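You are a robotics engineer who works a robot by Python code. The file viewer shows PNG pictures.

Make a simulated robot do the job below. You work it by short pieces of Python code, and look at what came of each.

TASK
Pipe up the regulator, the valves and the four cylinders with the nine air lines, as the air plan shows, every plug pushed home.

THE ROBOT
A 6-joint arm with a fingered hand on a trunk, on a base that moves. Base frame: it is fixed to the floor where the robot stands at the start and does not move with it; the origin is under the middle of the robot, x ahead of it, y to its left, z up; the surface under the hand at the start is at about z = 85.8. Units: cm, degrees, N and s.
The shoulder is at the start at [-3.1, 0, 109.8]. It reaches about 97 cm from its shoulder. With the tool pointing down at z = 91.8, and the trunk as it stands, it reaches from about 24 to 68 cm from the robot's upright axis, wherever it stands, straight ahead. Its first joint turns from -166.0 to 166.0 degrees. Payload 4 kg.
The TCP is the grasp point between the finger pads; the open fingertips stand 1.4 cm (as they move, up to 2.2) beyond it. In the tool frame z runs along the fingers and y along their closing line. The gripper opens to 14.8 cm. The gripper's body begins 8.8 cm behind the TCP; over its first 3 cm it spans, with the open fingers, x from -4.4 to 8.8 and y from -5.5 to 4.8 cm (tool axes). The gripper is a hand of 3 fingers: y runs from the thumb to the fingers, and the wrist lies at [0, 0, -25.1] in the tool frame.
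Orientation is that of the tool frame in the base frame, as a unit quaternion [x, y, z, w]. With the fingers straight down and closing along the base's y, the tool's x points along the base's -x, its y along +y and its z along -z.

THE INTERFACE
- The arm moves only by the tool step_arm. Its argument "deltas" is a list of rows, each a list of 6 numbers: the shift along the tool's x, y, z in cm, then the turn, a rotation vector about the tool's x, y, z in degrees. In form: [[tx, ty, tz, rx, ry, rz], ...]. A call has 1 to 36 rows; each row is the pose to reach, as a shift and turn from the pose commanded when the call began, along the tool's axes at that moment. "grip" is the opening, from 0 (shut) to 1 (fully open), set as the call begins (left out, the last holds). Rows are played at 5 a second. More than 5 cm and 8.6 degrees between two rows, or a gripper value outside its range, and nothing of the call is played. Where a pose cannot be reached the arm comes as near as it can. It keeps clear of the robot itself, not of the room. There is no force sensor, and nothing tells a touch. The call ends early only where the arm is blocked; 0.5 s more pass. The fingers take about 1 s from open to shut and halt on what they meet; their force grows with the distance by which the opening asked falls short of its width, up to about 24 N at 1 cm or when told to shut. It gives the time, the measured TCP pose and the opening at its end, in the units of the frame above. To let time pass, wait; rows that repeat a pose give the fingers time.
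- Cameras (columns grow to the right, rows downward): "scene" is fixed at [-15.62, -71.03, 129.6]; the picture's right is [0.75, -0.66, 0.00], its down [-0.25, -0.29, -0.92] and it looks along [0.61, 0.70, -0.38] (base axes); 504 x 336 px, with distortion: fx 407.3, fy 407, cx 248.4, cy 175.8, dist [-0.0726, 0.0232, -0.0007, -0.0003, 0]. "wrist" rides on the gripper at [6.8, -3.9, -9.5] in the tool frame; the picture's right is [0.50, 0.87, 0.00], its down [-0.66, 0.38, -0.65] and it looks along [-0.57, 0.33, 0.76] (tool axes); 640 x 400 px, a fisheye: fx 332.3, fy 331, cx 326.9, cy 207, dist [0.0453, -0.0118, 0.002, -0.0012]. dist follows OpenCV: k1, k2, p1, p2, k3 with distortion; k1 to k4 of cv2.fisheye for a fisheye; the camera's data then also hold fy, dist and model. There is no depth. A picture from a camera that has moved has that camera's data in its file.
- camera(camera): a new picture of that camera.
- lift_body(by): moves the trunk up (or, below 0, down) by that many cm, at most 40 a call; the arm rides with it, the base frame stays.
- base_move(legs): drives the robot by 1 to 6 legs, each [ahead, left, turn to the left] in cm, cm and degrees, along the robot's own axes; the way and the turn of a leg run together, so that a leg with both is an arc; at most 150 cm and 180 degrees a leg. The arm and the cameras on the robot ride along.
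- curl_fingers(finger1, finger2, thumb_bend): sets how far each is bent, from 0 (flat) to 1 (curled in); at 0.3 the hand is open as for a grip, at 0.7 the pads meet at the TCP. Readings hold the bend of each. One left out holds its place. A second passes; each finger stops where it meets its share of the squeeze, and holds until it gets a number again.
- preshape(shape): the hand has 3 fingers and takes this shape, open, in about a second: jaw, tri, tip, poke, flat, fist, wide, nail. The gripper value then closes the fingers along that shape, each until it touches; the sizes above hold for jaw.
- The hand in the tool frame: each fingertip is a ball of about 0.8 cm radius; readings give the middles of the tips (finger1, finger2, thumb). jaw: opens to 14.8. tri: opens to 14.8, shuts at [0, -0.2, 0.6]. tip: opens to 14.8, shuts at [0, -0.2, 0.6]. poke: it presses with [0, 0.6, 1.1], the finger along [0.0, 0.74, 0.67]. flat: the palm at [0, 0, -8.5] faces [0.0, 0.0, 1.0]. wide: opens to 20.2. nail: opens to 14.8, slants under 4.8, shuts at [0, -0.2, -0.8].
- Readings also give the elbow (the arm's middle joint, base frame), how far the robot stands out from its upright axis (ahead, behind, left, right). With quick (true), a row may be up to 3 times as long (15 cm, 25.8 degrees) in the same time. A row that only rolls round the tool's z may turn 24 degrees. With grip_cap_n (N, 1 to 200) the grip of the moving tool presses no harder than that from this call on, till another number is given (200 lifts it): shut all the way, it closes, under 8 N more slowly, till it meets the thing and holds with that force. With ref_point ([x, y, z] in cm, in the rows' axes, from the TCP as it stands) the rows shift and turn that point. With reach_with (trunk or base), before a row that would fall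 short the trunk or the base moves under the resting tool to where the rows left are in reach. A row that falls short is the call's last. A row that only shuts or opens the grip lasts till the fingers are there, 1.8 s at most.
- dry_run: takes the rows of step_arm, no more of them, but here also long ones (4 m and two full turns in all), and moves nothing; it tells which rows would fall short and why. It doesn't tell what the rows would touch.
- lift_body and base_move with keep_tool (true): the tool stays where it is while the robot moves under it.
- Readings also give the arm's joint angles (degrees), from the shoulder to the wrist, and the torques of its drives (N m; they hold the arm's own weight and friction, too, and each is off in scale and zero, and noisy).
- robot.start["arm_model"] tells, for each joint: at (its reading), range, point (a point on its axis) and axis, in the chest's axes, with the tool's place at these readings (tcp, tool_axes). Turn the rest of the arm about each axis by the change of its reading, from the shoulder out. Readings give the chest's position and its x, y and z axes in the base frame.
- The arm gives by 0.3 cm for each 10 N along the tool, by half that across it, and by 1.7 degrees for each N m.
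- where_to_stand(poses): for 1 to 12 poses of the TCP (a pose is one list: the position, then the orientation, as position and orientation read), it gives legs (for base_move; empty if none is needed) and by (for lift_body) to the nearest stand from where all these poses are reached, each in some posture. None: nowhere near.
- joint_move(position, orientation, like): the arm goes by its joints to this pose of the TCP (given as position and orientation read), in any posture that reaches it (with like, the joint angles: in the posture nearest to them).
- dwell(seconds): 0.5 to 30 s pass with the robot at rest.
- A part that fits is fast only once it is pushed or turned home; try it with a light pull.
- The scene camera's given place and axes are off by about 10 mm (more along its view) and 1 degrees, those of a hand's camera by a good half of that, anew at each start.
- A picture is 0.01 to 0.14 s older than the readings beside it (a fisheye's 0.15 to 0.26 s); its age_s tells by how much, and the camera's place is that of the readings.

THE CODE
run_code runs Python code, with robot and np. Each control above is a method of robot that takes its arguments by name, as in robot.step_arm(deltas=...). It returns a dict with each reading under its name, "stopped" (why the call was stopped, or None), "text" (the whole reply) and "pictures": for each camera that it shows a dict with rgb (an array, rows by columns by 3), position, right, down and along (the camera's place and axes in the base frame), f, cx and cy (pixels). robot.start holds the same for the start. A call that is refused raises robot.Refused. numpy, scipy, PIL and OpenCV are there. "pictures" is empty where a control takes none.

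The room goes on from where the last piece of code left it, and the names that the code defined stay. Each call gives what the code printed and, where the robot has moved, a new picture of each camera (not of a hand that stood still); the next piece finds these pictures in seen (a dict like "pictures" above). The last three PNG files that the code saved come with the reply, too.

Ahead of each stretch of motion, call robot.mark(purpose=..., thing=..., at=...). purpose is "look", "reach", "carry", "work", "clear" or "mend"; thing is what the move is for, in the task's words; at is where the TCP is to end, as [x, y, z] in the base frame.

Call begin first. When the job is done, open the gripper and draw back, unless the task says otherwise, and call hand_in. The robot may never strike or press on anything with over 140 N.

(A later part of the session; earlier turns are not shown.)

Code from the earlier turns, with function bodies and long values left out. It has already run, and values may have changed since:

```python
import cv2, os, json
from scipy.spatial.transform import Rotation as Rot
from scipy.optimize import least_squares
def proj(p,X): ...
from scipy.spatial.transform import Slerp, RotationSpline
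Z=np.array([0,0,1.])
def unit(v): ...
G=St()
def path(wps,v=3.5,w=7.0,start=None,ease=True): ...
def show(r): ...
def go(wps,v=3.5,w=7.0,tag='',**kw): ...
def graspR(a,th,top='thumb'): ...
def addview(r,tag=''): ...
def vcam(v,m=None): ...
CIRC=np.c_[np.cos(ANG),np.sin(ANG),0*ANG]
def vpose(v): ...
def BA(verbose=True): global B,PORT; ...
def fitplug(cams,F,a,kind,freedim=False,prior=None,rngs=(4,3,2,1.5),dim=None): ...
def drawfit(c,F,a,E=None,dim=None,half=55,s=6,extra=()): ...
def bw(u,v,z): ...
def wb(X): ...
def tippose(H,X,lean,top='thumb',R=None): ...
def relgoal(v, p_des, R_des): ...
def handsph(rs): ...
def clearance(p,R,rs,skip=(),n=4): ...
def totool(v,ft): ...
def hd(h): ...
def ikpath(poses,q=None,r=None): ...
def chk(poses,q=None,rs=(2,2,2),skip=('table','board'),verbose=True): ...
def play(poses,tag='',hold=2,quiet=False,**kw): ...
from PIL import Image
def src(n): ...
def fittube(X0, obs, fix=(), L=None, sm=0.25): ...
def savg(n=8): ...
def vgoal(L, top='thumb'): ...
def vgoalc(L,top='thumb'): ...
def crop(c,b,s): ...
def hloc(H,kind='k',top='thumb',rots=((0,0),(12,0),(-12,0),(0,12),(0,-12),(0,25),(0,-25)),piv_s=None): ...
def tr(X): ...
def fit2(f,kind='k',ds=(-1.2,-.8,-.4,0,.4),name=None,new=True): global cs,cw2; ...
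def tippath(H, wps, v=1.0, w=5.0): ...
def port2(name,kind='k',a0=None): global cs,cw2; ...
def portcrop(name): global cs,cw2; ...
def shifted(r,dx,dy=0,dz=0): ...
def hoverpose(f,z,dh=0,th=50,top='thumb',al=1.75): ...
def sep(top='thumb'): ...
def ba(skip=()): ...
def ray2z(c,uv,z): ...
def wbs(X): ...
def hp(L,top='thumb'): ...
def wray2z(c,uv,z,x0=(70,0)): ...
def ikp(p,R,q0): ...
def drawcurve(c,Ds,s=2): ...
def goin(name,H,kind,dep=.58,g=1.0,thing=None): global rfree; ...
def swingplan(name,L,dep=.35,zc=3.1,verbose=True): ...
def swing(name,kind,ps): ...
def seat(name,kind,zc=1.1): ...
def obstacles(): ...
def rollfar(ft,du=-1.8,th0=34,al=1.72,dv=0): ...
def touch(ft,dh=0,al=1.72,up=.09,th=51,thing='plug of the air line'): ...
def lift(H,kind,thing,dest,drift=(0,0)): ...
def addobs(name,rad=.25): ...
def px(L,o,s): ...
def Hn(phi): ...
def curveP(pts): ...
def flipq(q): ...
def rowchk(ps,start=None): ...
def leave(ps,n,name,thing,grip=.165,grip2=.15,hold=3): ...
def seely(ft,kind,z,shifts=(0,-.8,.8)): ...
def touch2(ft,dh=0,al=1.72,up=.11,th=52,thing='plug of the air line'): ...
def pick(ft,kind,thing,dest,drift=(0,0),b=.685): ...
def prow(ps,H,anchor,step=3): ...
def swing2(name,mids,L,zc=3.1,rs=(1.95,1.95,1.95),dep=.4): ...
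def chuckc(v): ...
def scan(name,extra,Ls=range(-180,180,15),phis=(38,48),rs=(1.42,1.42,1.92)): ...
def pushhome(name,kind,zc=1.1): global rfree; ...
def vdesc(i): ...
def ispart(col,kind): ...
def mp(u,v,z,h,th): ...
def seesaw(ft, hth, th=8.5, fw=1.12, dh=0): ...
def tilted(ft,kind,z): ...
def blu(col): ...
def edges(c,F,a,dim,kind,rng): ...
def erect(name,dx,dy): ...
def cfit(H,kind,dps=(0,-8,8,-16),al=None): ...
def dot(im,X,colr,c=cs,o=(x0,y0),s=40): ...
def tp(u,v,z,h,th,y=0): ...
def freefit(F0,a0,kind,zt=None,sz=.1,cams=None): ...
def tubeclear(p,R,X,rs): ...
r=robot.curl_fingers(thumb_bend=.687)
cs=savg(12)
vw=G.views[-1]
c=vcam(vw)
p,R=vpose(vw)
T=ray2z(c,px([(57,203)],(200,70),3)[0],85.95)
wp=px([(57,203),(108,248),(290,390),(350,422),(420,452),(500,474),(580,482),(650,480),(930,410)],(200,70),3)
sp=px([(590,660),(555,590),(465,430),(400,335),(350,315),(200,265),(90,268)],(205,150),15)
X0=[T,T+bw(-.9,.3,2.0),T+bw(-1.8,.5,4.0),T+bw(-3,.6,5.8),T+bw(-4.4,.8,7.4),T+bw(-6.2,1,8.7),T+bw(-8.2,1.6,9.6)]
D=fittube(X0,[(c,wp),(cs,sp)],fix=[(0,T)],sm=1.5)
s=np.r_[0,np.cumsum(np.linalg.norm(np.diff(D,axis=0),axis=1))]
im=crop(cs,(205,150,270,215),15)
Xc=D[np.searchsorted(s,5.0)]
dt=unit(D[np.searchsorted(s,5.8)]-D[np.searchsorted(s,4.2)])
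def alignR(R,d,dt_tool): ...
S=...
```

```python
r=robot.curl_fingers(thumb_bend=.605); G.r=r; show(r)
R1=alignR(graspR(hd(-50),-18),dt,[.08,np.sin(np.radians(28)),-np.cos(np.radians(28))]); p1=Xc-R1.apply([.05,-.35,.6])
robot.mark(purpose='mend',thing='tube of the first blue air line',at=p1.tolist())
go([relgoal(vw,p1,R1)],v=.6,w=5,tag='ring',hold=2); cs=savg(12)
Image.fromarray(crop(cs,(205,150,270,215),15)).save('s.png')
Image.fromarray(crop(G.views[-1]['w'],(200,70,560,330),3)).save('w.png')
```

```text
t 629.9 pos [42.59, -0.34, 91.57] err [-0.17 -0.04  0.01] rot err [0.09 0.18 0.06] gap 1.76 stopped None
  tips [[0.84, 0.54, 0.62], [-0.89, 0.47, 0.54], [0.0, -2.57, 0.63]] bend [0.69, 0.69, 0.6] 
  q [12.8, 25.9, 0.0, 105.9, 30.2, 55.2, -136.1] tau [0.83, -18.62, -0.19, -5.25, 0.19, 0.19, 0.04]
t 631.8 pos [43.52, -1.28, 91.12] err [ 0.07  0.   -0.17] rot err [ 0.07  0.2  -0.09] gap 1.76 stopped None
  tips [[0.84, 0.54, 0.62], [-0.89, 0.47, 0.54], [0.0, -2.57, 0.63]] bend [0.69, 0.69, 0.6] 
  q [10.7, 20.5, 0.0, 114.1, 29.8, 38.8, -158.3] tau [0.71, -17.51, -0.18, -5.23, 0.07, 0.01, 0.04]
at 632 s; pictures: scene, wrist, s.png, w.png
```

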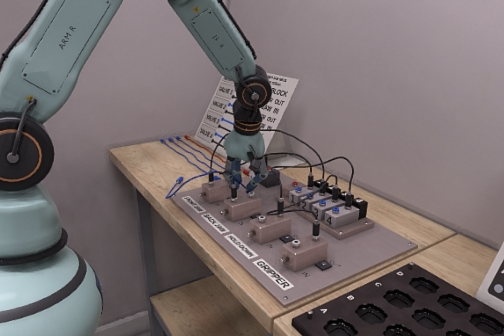

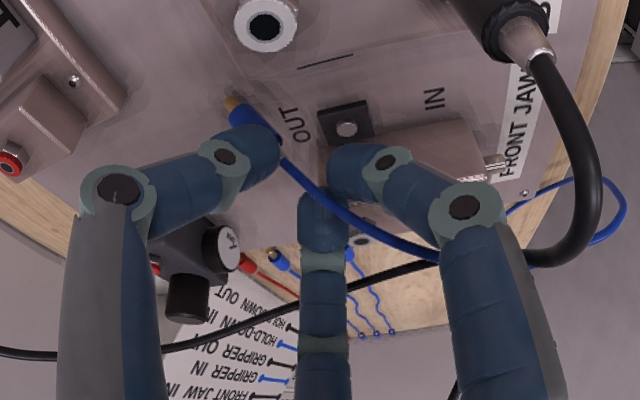

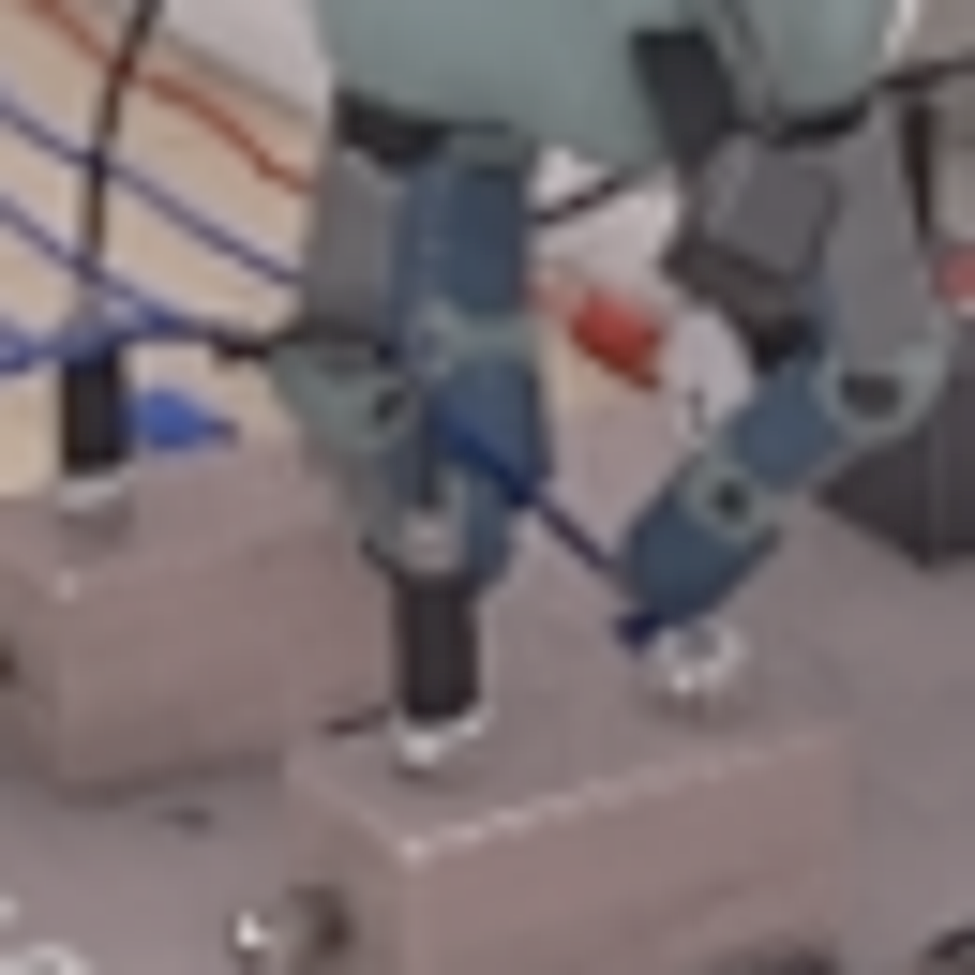

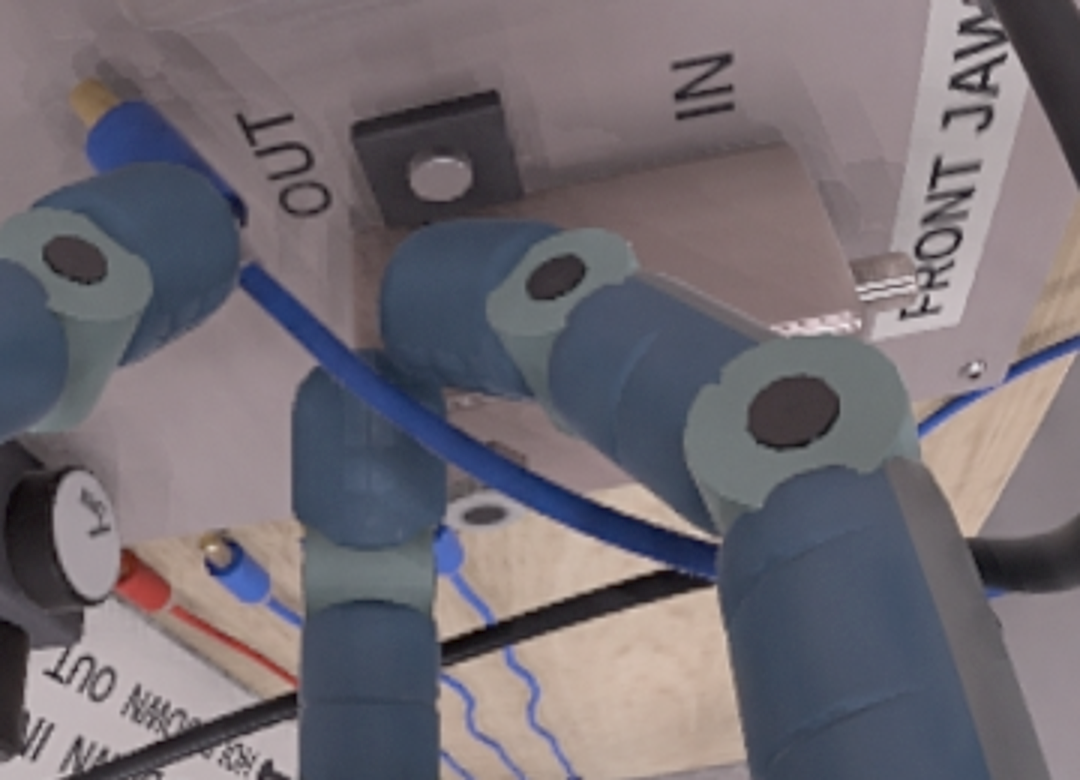

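```python
vw=G.views[-1]; c=vcam(vw); p,R=vpose(vw)
T=ray2z(c,px([(88,95)],(200,70),3)[0],86.0); print('tip',wb(T))
wp=px([(88,95),(128,137),(245,272),(300,330),(350,372),(420,430),(500,478),(600,525),(710,562)],(200,70),3)
sp=px([(605,570),(560,530),(520,490),(470,450),(435,420),(230,345),(160,325)],(205,150),15)
X0=[T,T+bw(-1.2,.3,1.9),T+bw(-2.6,.5,3.7),T+bw(-4.2,.6,5.2),T+bw(-6,.8,6.5),T+bw(-8,1.2,7.4),T+bw(-10,2,8)]
D=fittube(X0,[(c,wp),(cs,sp)],fix=[(0,T)],sm=1.5)
s=np.r_[0,np.cumsum(np.linalg.norm(np.diff(D,axis=0),axis=1))]
for sq in (0,2,3.5,4.4,5,5.5,6,6.5,7,8,10): X=D[np.searchsorted(s,sq)]; print(sq,wb(X),np.round(R.inv().apply(X-p),2),np.round(proj(c,X)))
print(wp[2])
im=crop(cs,(205,150,270,215),15)
for q_ in (proj(cs,D[::4])+.5-[205,150])*15: cv2.circle(im,(int(q_[0]),int(q_[1])),2,(0,255,0),-1)
Image.fromarray(im).save('s.png')
```

```text
tip [46.93  4.51 86.  ]
rms 0.19 length 13.6
0 [46.93  4.51 86.  ] [-0.56 -4.56  4.59] [229. 101.]
2 [45.81  4.97 87.64] [-0.42 -3.15  3.11] [252. 127.]
3.5 [45.01  5.34 88.86] [-0.37 -2.13  2.01] [271. 149.]
4.4 [44.53  5.56 89.57] [-0.32 -1.51  1.38] [284. 163.]
5 [44.18  5.72 90.05] [-0.27 -1.07  0.95] [294. 174.]
5.5 [43.9   5.84 90.42] [-0.23 -0.72  0.62] [302. 182.]
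6 [43.6   5.95 90.78] [-0.17 -0.38  0.3 ] [311. 190.]
6.5 [43.25  6.08 91.18] [-0.09  0.03 -0.06] [322. 199.]
7 [42.93  6.18 91.52] [-0.    0.38 -0.37] [332. 207.]
8 [42.2   6.37 92.21] [ 0.25  1.15 -1.  ] [355. 222.]
10 [40.6   6.67 93.33] [ 0.96  2.67 -2.05] [407. 248.]
[281.17 160.17]
at 632 s; pictures: s.png
```

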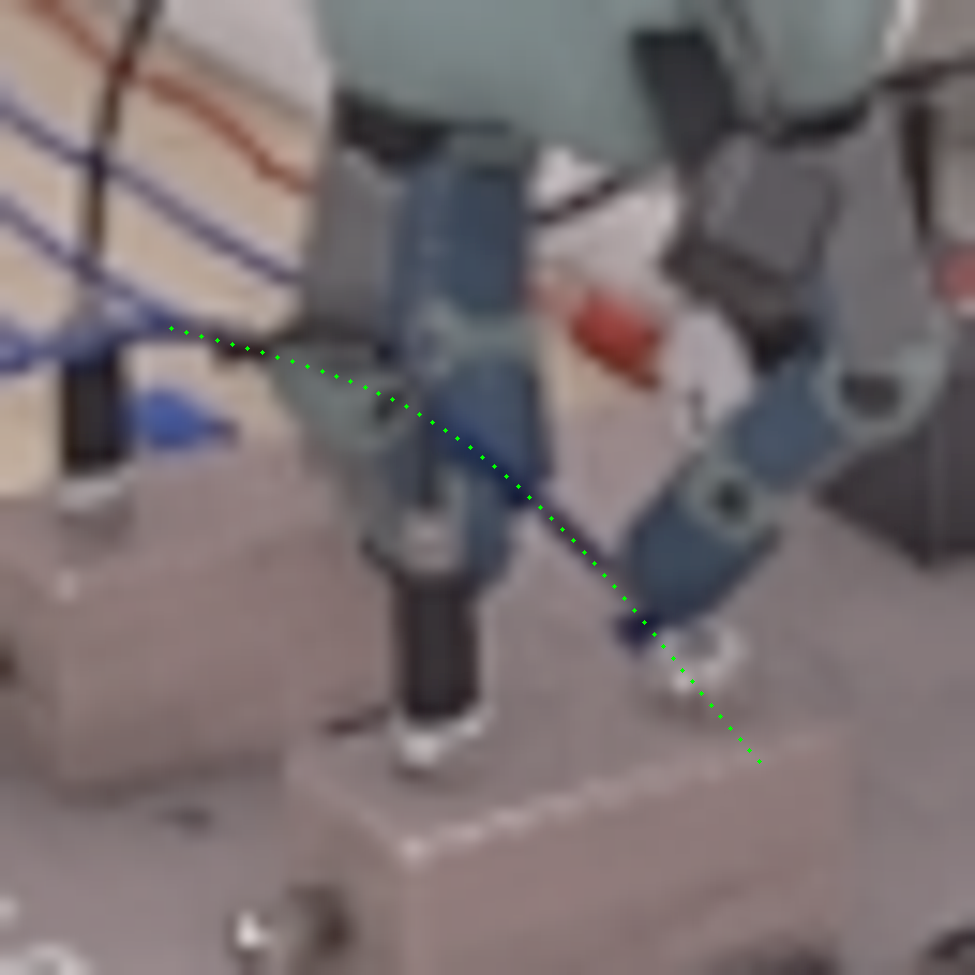

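```python
go([(G.p+G.R.apply([-.3,-1.25,.55]),G.R)],v=.45,tag='ring',hold=2); cs=savg(12)
Image.fromarray(crop(cs,(205,150,270,215),15)).save('s.png')
Image.fromarray(crop(G.views[-1]['w'],(220,80,420,260),6)).save('w.png')
```

```text
t 633.3 pos [44.38, -2.09, 90.5] err [-0.07 -0.11 -0.11] rot err [ 0.07  0.2  -0.09] gap 1.76 stopped None
  tips [[0.84, 0.54, 0.62], [-0.89, 0.47, 0.54], [0.0, -2.57, 0.63]] bend [0.69, 0.69, 0.6] 
  q [11.5, 22.4, 0.0, 112.1, 29.7, 39.2, -158.9] tau [0.38, -18.11, 0.04, -4.79, 0.14, -0.09, 0.05]
at 633 s; pictures: scene, wrist, s.png, w.png
```

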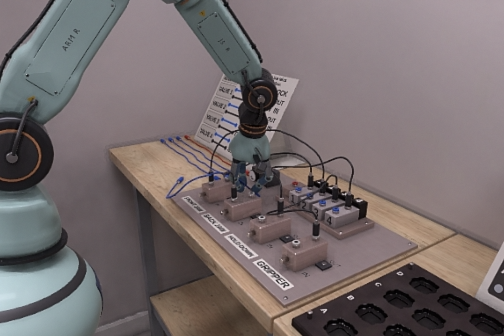

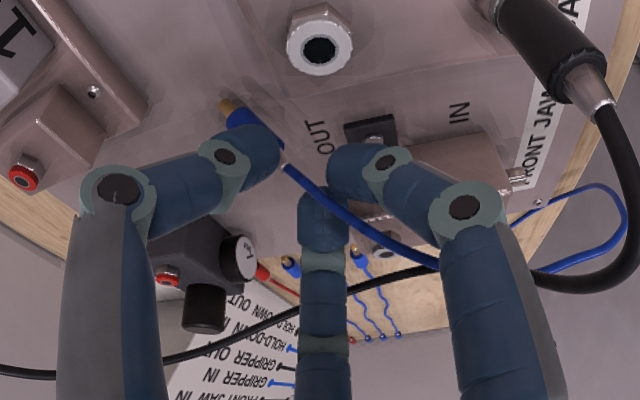

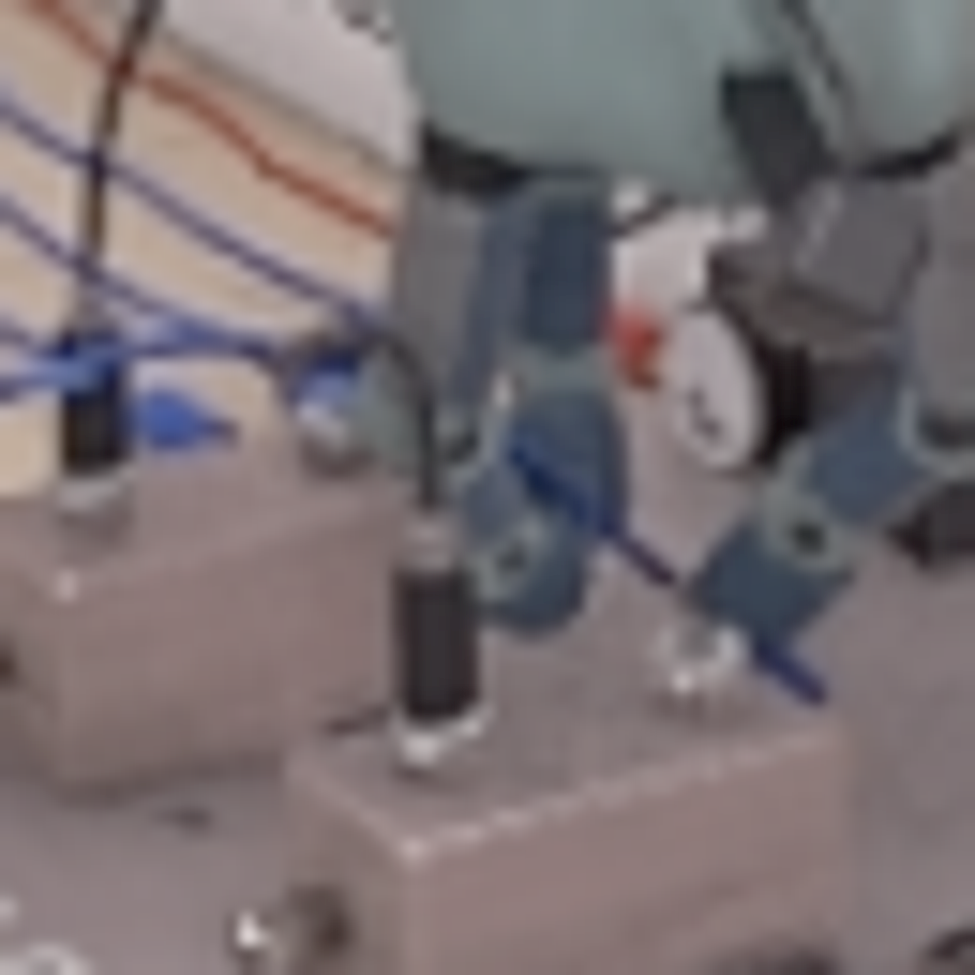

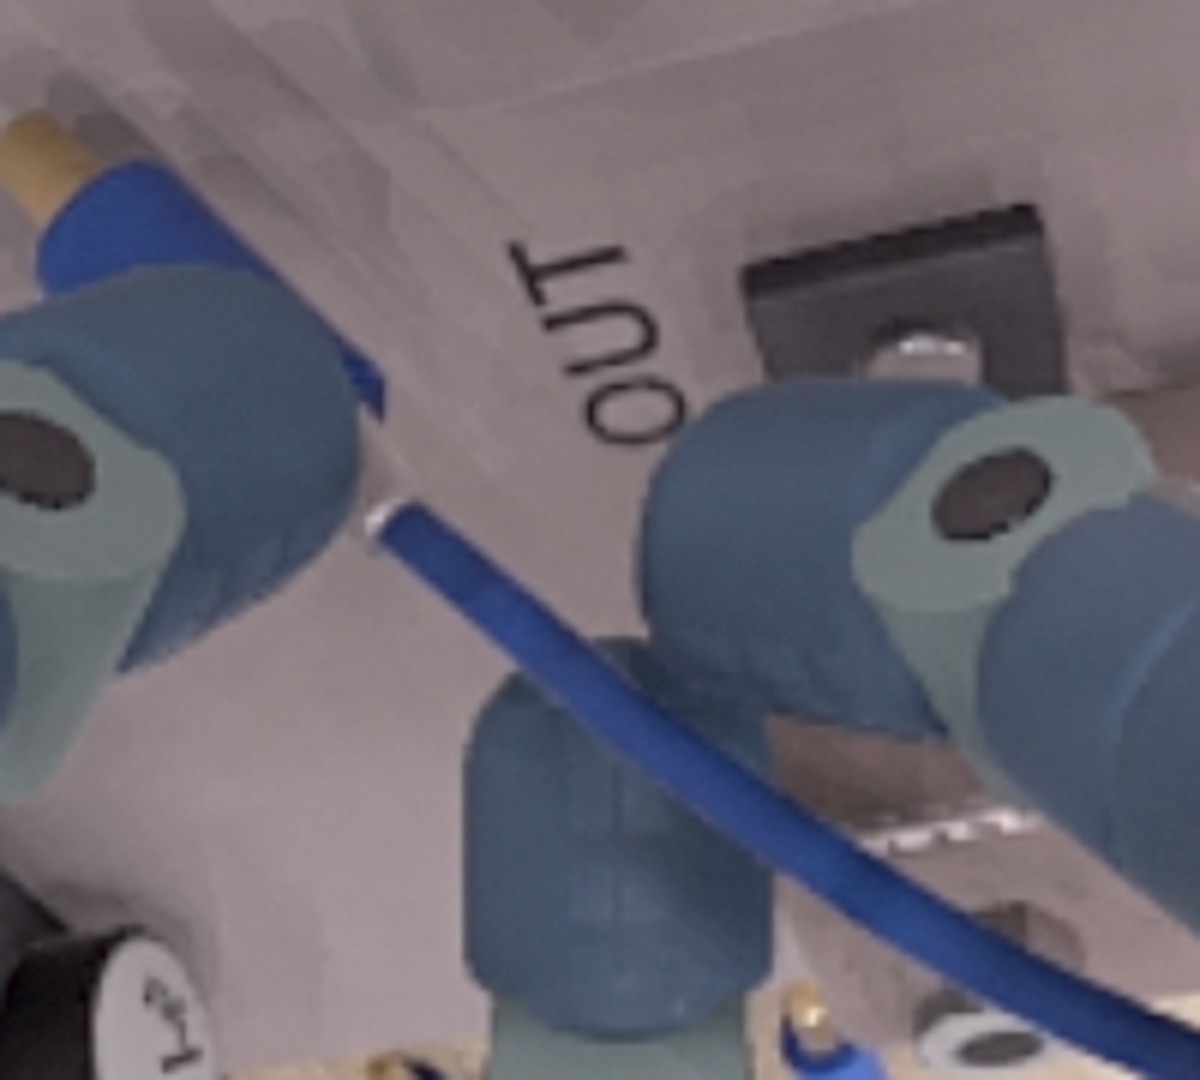

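```python
r=robot.curl_fingers(thumb_bend=.69); G.r=r; show(r); addview(r,'ring'); cs=savg(12)
Image.fromarray(crop(cs,(215,150,280,215),15)).save('s.png')
Image.fromarray(crop(G.views[-1]['w'],(220,80,420,260),6)).save('w.png')
```

```text
t 634.2 pos [44.36, -2.08, 90.5] err [-0.09 -0.1  -0.11] rot err [ 0.07  0.2  -0.09] gap 0.32 stopped None
  tips [[0.84, 0.54, 0.62], [-0.75, 0.6, 0.6], [-0.02, -0.98, 0.66]] bend [0.69, 0.69, 0.7] 
  q [11.4, 22.3, 0.0, 112.1, 29.7, 39.2, -158.9] tau [0.49, -17.83, -0.03, -5.19, 0.12, 0.03, 0.03]
at 634 s; pictures: scene, wrist, s.png, w.png
```

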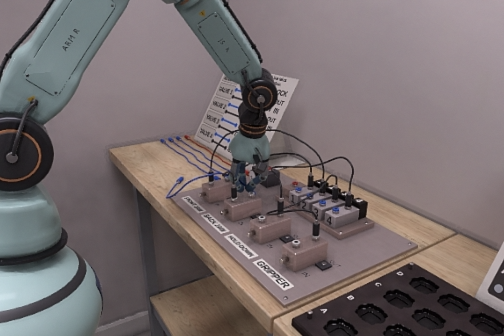

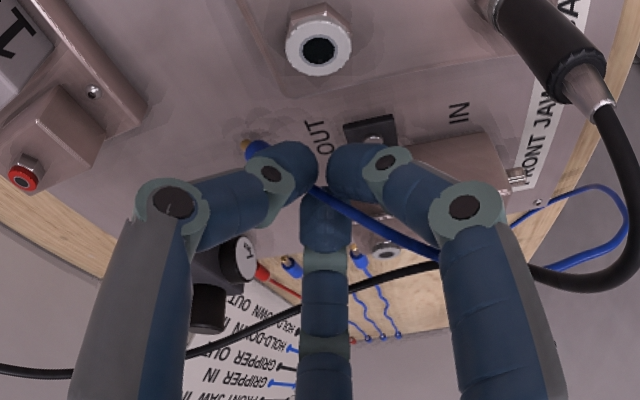

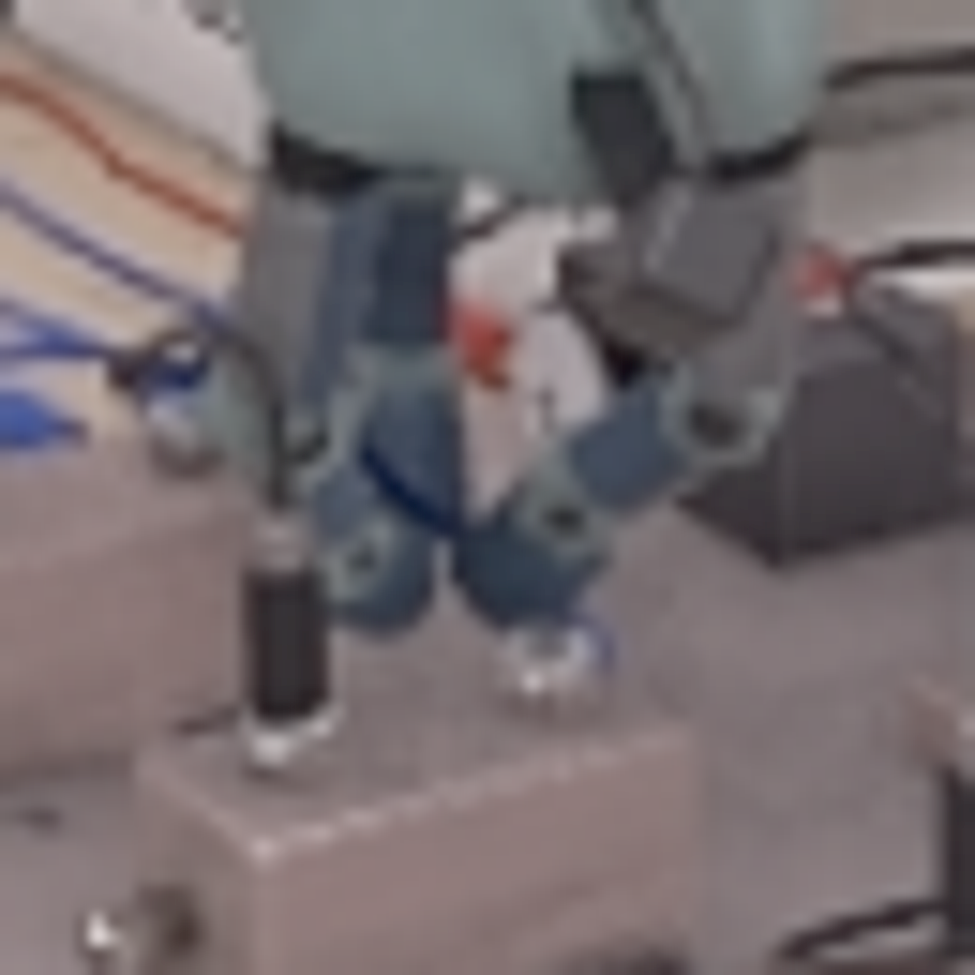

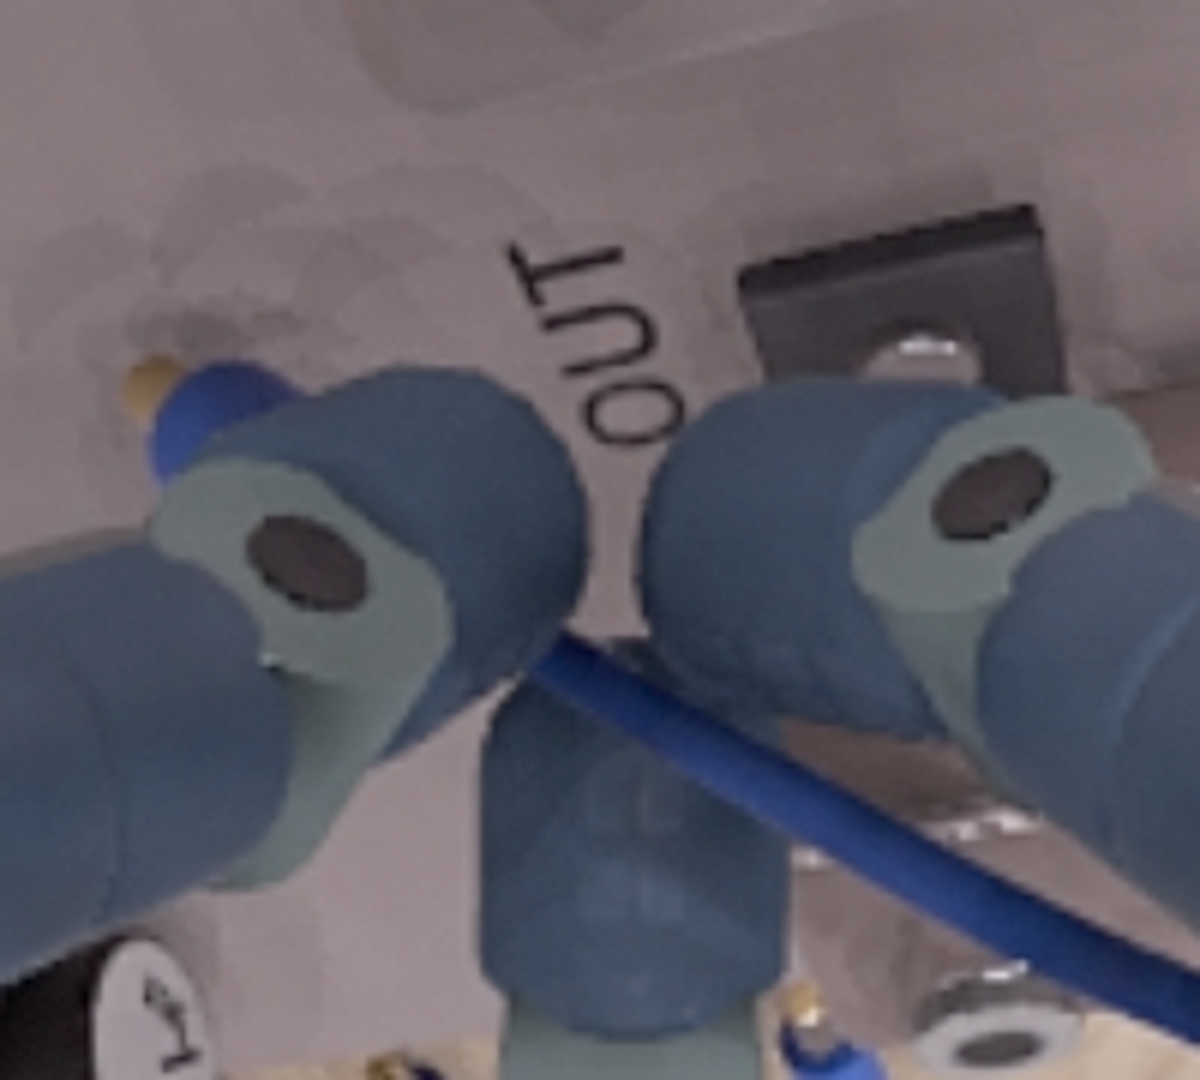

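```python
R1=Rot.from_rotvec(unit(np.cross(Z,hd(-15)))*np.radians(14))*G.R; pt=G.p+G.R.apply([0,0,.6]); print(wb(pt),wb(G.R.apply([0,0,1.])),wb(R1.apply([0,0,1.])))
p1=bw(44.3,3.2,97.0)-R1.apply([0,0,.6]); ps=path([(G.p+Z*2.2,G.R),(p1,R1)],v=1.1,w=4); chk(ps,rs=(1.4,)*3)
robot.mark(purpose='carry',thing='first blue air line',at=p1.tolist())
play(ps,tag='lift',hold=3); cs=savg(12)
Image.fromarray(crop(cs,(195,125,285,215),11)).save('s.png')
Image.fromarray(crop(G.views[-1]['w'],(200,60,420,260),5)).save('w.png')
```

```text
[44.18  5.6  90.04] [ 0.04  0.28 -0.96] [-0.18  0.34 -0.92]
rows 8 end q [  16.   23.    0.   97.   23.   66. -150.] min margin [148.  95.  99.  35. 135.  49.  14.] min q6 39 max step 5 err 0.02 clear ((1.69, 'f2.2', 'FJ'), 0)
t 636.5 pos [44.25, -4.48, 97.58] err [-0.04 -0.06  0.03] rot err [0.19 0.12 0.08] gap 0.32 stopped None
  tips [[0.84, 0.54, 0.62], [-0.91, 0.7, 0.57], [-0.02, -1.11, 0.57]] bend [0.69, 0.69, 0.69] 
  q [15.9, 23.8, 0.0, 96.8, 23.2, 66.6, -150.6] tau [0.7, -18.57, 0.13, -6.1, 0.26, 0.18, 0.03]
at 637 s; pictures: scene, wrist, s.png, w.png
```

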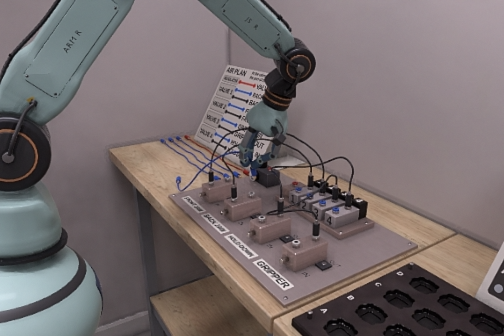

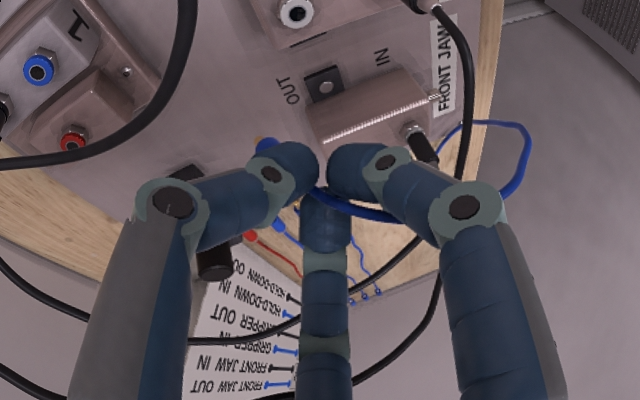

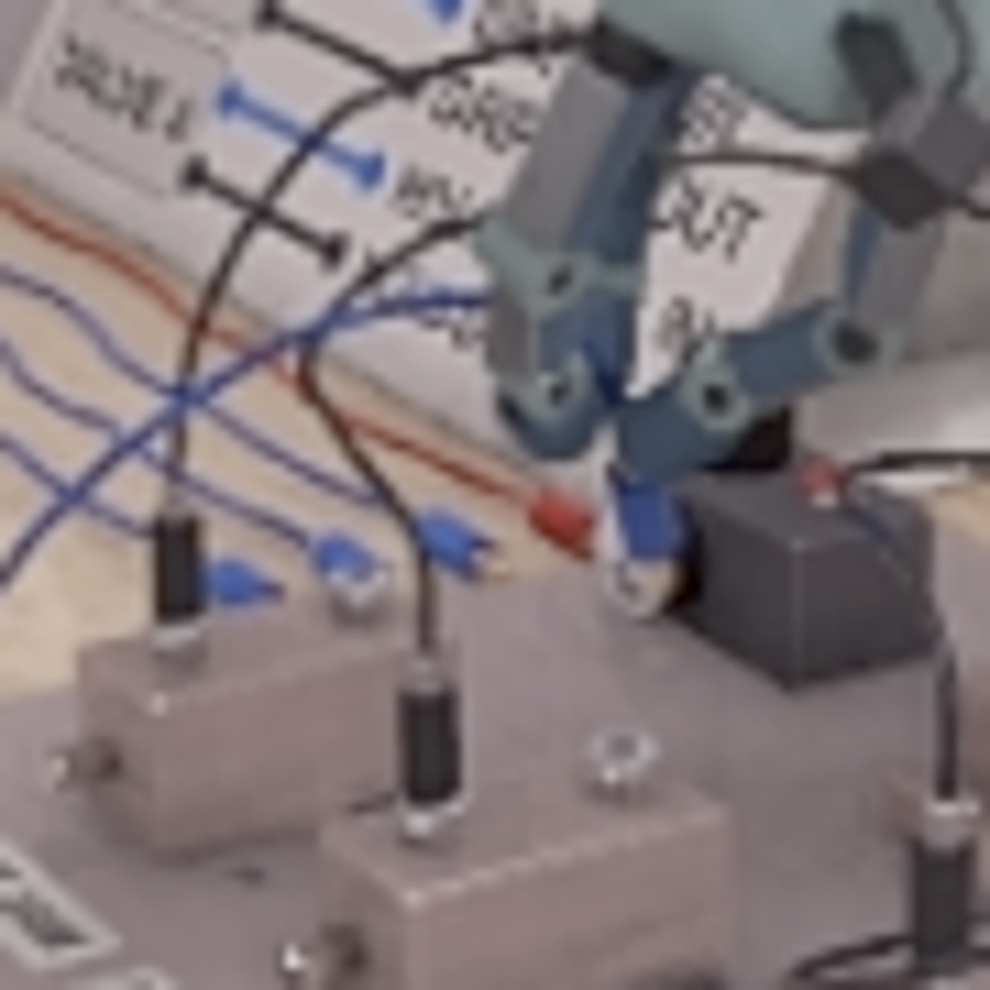

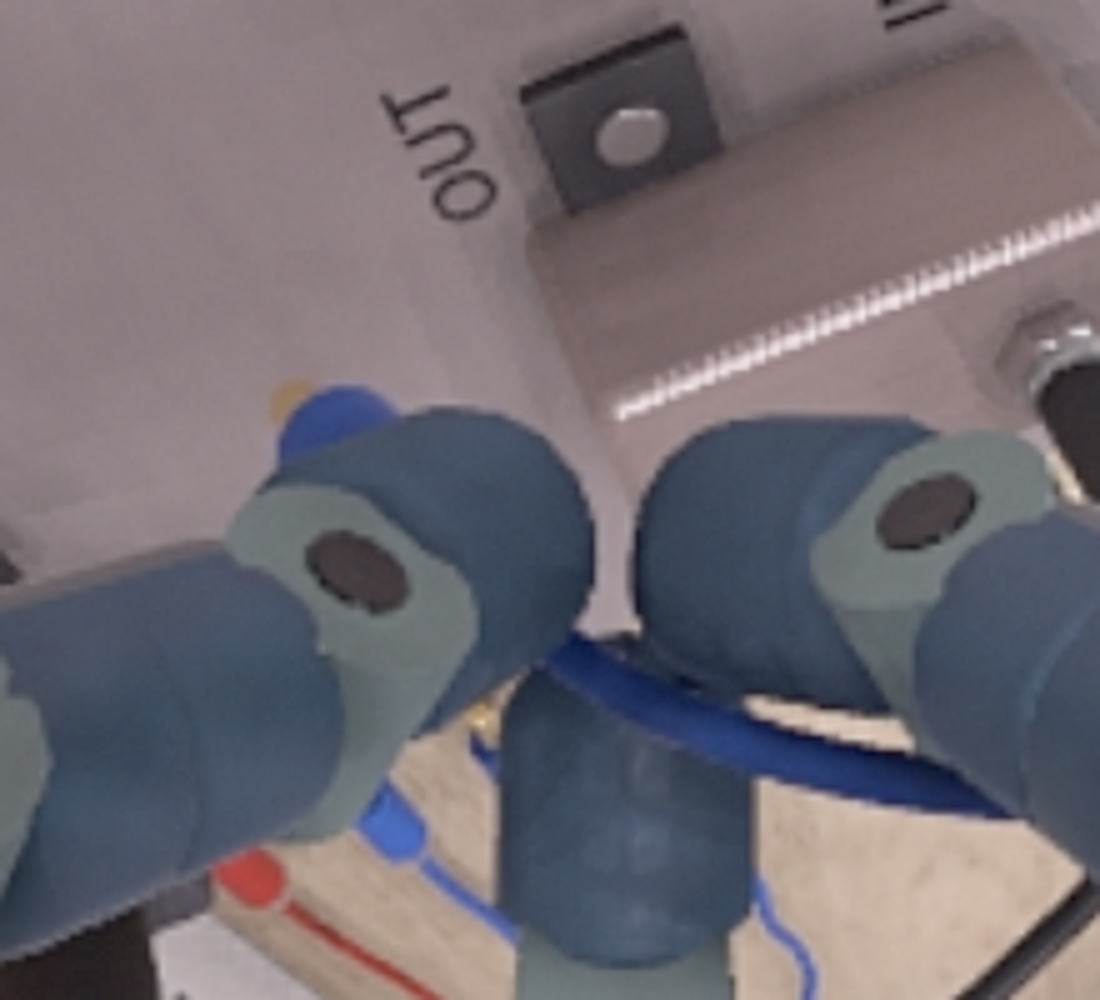

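```python
vw=G.views[-1]; c=vcam(vw); p,R=vpose(vw); cs=savg(20); tps=np.array(vw['tips']); PM=p+R.apply((tps[1]+tps[2])/2)
def tri2(c1,q1,c2,q2,X0):
    so=least_squares(lambda x:np.r_[(proj(c1,x)-q1)/2,(proj(c2,x)-q2)],X0); return so.x,so.fun
Fq,res=tri2(c,px([(340,443)],(200,60),5)[0],cs,px([(657,553)],(195,125),11)[0],PM-Z*4); print('F',wb(Fq),res,'pinch',wb(PM),np.linalg.norm(Fq-PM),wb(unit(Fq-PM)))
a0=unit(Fq-PM)
def pr(F,a):
    d=PM-F; return np.repeat((d-a*(d@a))/.2,2)
q=fitplug([c,cs],Fq,a0,'b',prior=pr,rngs=(3,2,1.5)); print('tip',wb(q['F']+q['a']*1.2),'axis',wb(q['a']),q['n'],q['rms'],'along',(q['F']-PM)@q['a'],'tool',R.inv().apply(q['a']))
Image.fromarray(np.hstack([drawfit(c,q['F'],q['a'],q['E'][0],None,50,8),drawfit(cs,q['F'],q['a'],q['E'][1],None,16,25)])).save('a.png')
```

```text
F [46.19  4.07 93.18] [-0.17 -0.09 -0.41 -0.25] pinch [44.8   3.37 96.94] 4.069488658610806 [ 0.34  0.17 -0.92]
tip [46.67  4.17 92.24] axis [ 0.39  0.15 -0.91] [11, 34] 0.38365712698610516 along 3.9138739595974017 tool [-0.31 -0.5   0.81]
at 637 s; pictures: a.png
```

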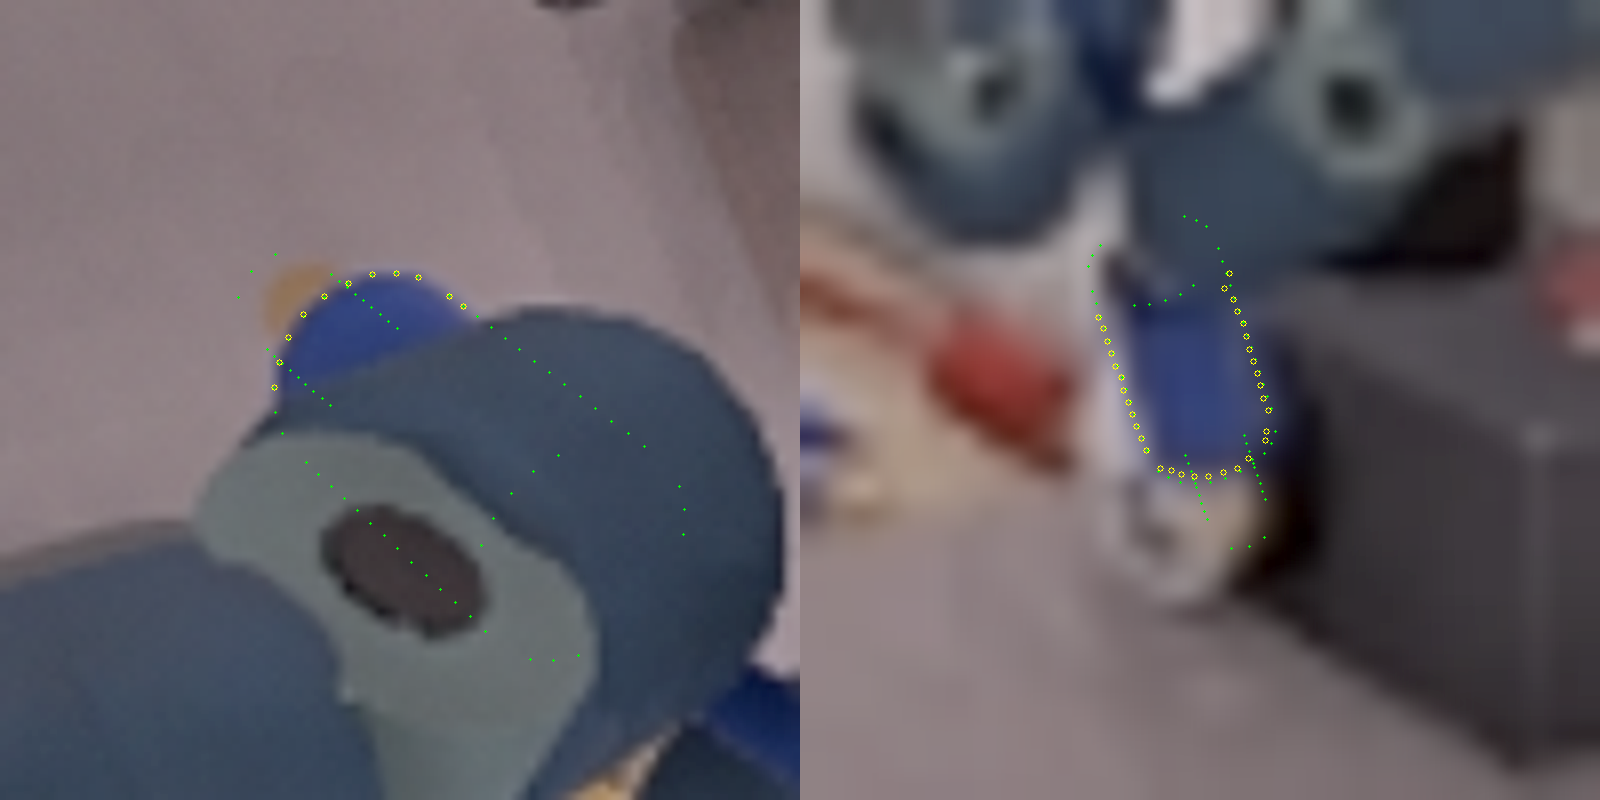

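```python
H=totool(vw,q); H['a']=unit(H['a']+np.array([-.04,0,-.02]))
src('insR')
def leanR(a_tool,az):
    # plug straight down, the wrist toward azimuth az
    a=unit(a_tool); e=unit(-Z+a*a[2]); w=hd(az); return Rot.from_matrix(np.c_[-Z,w,np.cross(-Z,w)]@np.c_[a,e,np.cross(a,e)].T)
for az in (-40,-55,-70):
    R1=leanR(H['a'],az); p1,_=tippose(H,PORT['BJout']+Z*1.3,None,R=R1); ps=path([((G.p+p1)/2+Z*.7,Slerp([0,1],Rot.concatenate([G.R,R1]))(.5)),(p1,R1)],v=.9,w=4); print(az,wb(R1.apply([0,0,1.])),wb(R1.apply([0,1.,0]))); chk(ps,rs=(1.4,)*3)
```

```text
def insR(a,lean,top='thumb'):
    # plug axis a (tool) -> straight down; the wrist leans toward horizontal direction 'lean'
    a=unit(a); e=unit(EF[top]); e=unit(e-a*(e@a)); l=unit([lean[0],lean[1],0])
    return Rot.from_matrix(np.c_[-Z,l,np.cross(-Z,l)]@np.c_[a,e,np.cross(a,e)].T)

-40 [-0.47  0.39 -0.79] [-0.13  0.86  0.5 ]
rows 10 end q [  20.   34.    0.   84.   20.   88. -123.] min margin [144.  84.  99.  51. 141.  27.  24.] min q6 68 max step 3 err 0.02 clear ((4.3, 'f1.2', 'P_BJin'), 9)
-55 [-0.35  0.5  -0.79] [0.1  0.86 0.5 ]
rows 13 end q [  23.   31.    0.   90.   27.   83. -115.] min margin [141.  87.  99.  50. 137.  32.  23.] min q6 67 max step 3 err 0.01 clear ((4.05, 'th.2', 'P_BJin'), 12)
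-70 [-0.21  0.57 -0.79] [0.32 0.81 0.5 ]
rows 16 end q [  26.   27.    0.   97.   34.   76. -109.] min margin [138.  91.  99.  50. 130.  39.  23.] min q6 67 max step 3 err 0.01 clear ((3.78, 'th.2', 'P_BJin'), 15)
at 637 s; pictures: none, as the robot has not moved
```

```python
AZ=-55; R1=leanR(H['a'],AZ); p1,_=tippose(H,PORT['BJout']+Z*1.3,None,R=R1); p1,R1=relgoal(vw,p1,R1)
ps=path([((G.p+p1)/2+Z*.7,Slerp([0,1],Rot.concatenate([G.R,R1]))(.5)),(p1,R1)],v=.9,w=5)
robot.mark(purpose='carry',thing='first blue air line',at=p1.tolist())
play(ps,tag='hover',hold=3)
def hang(H,kind,name,pairi=(1,2)):
    vw=G.views[-1]; c=vcam(vw); p,R=vpose(vw); cs=savg(16); tps=np.array(vw['tips']); PM=p+R.apply(tps[list(pairi)].mean(0)); best=None
    def pr(F,a):
        d=PM-F; return np.repeat((d-a*(d@a))/.25,2)
    a0=R.apply(H['a']); al=(p+R.apply(H['F'])-PM)@a0
    for du,dv in [(0,0),(.12,0),(-.12,0),(0,.12),(0,-.12),(.24,0),(-.24,0),(0,.24),(0,-.24)]:
        a=unit(a0+bw(du,dv,0)); f=fitplug([c,cs],PM+a*al,a,kind,prior=pr,rngs=(4,3,2,1.5)); sc=(f['n'][0]+f['n'][1]*.5)**1.3/(.5+f['rms'])
        if best is None or sc>best[0]: best=(sc,f)
    q=best[1]; print('tip-port',wb(q['F']+q['a']*1.2-PORT[name]),'axis',wb(q['a']),q['n'],'%.2f'%q['rms'],'along %.2f'%((q['F']-PM)@q['a']),'tool',R.inv().apply(q['a']))
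    ex=[PORT[name]+CIRC[j]*.3 for j in range(0,36,4)]
    Image.fromarray(np.hstack([drawfit(c,q['F'],q['a'],q['E'][0],None,50,8,extra=ex),drawfit(cs,q['F'],q['a'],q['E'][1],None,16,25,extra=ex)])).save('a.png'); return totool(vw,q)
ba(['BJout']); H=hang(H,'b','BJout')
```

```text
t 639.4 pos [42.0, -7.69, 98.03] err [0.05 0.05 0.06] rot err [ 0.13  0.27 -0.08] gap 0.32 stopped None
  tips [[0.84, 0.54, 0.62], [-0.91, 0.7, 0.57], [-0.02, -1.11, 0.57]] bend [0.69, 0.69, 0.69] 
  q [23.3, 30.9, 0.0, 89.6, 26.8, 83.2, -115.0] tau [1.2, -20.47, -0.28, -5.72, 0.3, 0.46, 0.0]
tip-port [0.17 0.21 1.31] axis [ 0.04  0.1  -0.99] [12, 37] 0.41 along 3.90 tool [-0.4  -0.4   0.83]
at 639 s; pictures: scene, wrist, a.png
```

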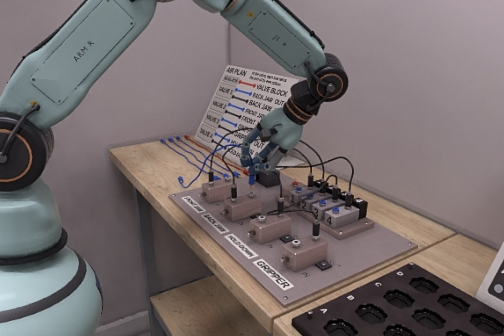

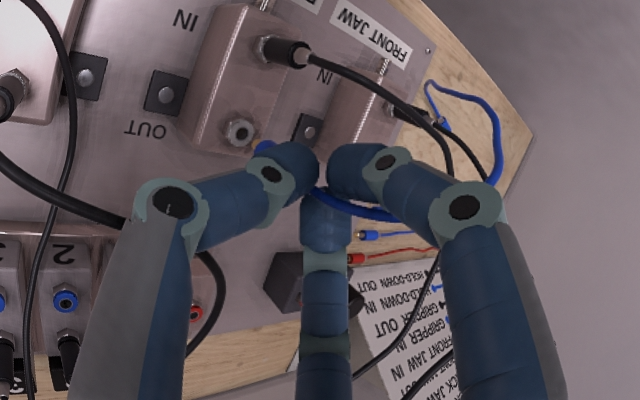

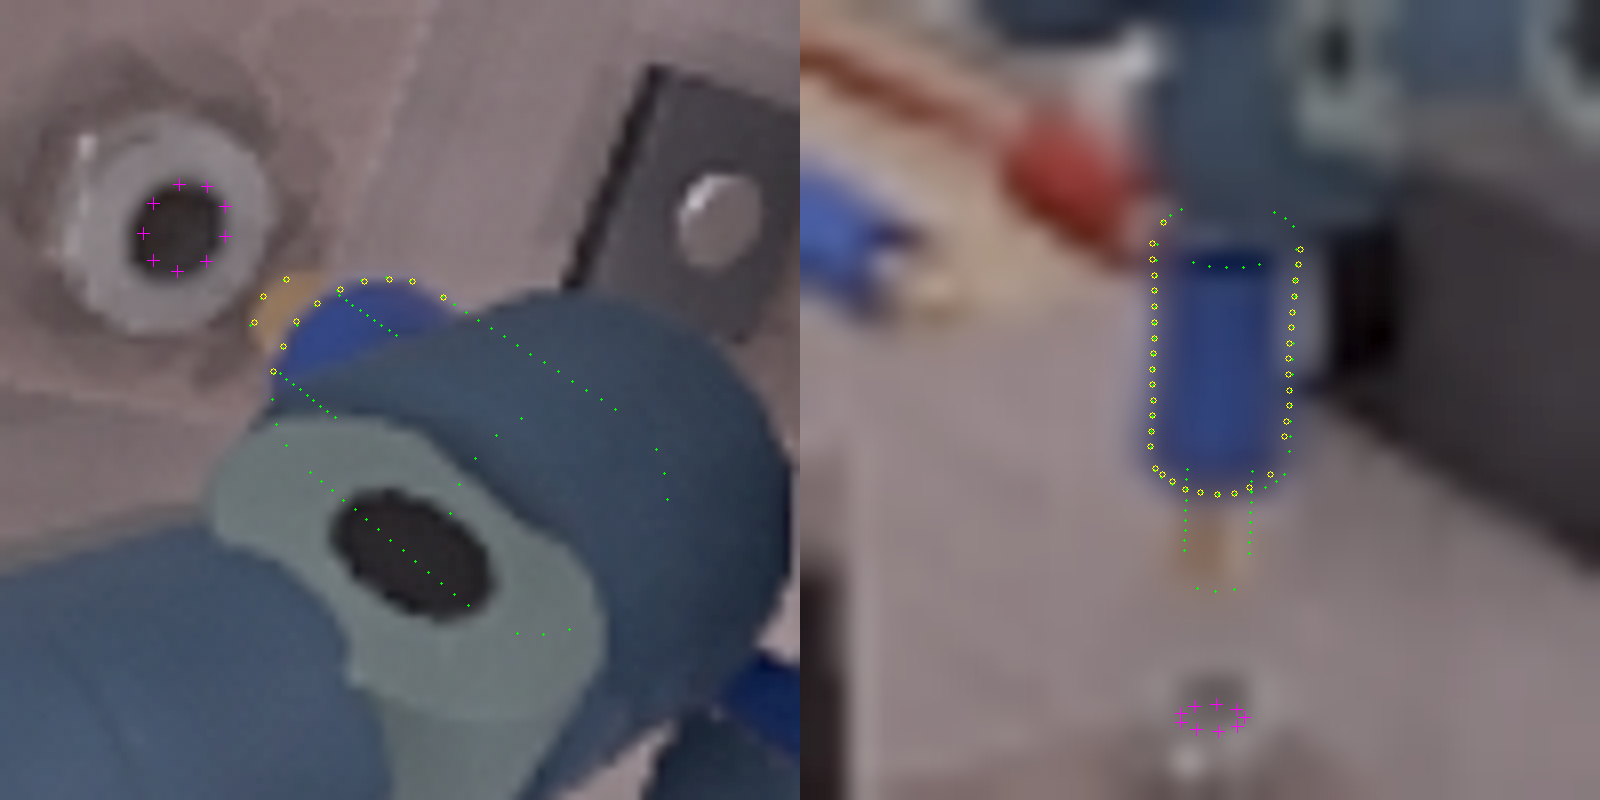

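```python
addobs('BJout')
_savg0=savg
SB=np.array([-.1,-.9])   # scene pixel bias near this port
def savg(n=8):
    c=_savg0(n); c=dict(c); c['cx']=c['cx']+SB[0]; c['cy']=c['cy']+SB[1]; return c
H=hang(H,'b','BJout'); vw=G.views[-1]
R1=leanR(H['a'],AZ); p1,_=tippose(H,PORT['BJout']+Z*.3,None,R=R1)
go([relgoal(vw,p1,R1)],v=.5,w=3,tag='servo',hold=3)
H=hang(H,'b','BJout')
```

```text
px [-1.45  0.32] 7.714316776869564
tip-port [0.15 0.44 1.07] axis [-0.01  0.13 -0.99] [13, 38] 0.30 along 4.22 tool [-0.36 -0.38  0.85]
t 641.1 pos [41.87, -7.29, 97.23] err [ 0.04  0.05 -0.  ] rot err [ 0.1  -0.04  0.14] gap 0.32 stopped None
  tips [[0.84, 0.54, 0.62], [-0.91, 0.7, 0.57], [-0.02, -1.11, 0.57]] bend [0.69, 0.69, 0.69] 
  q [21.5, 27.7, 0.0, 94.0, 24.7, 75.9, -106.2] tau [1.26, -19.62, -0.13, -5.84, 0.23, 0.45, 0.02]
tip-port [ 0.05 -0.12  0.26] axis [-0.02  0.   -1.  ] [13, 36] 0.33 along 4.21 tool [-0.34 -0.38  0.86]
at 641 s; pictures: scene, wrist, a.png
```

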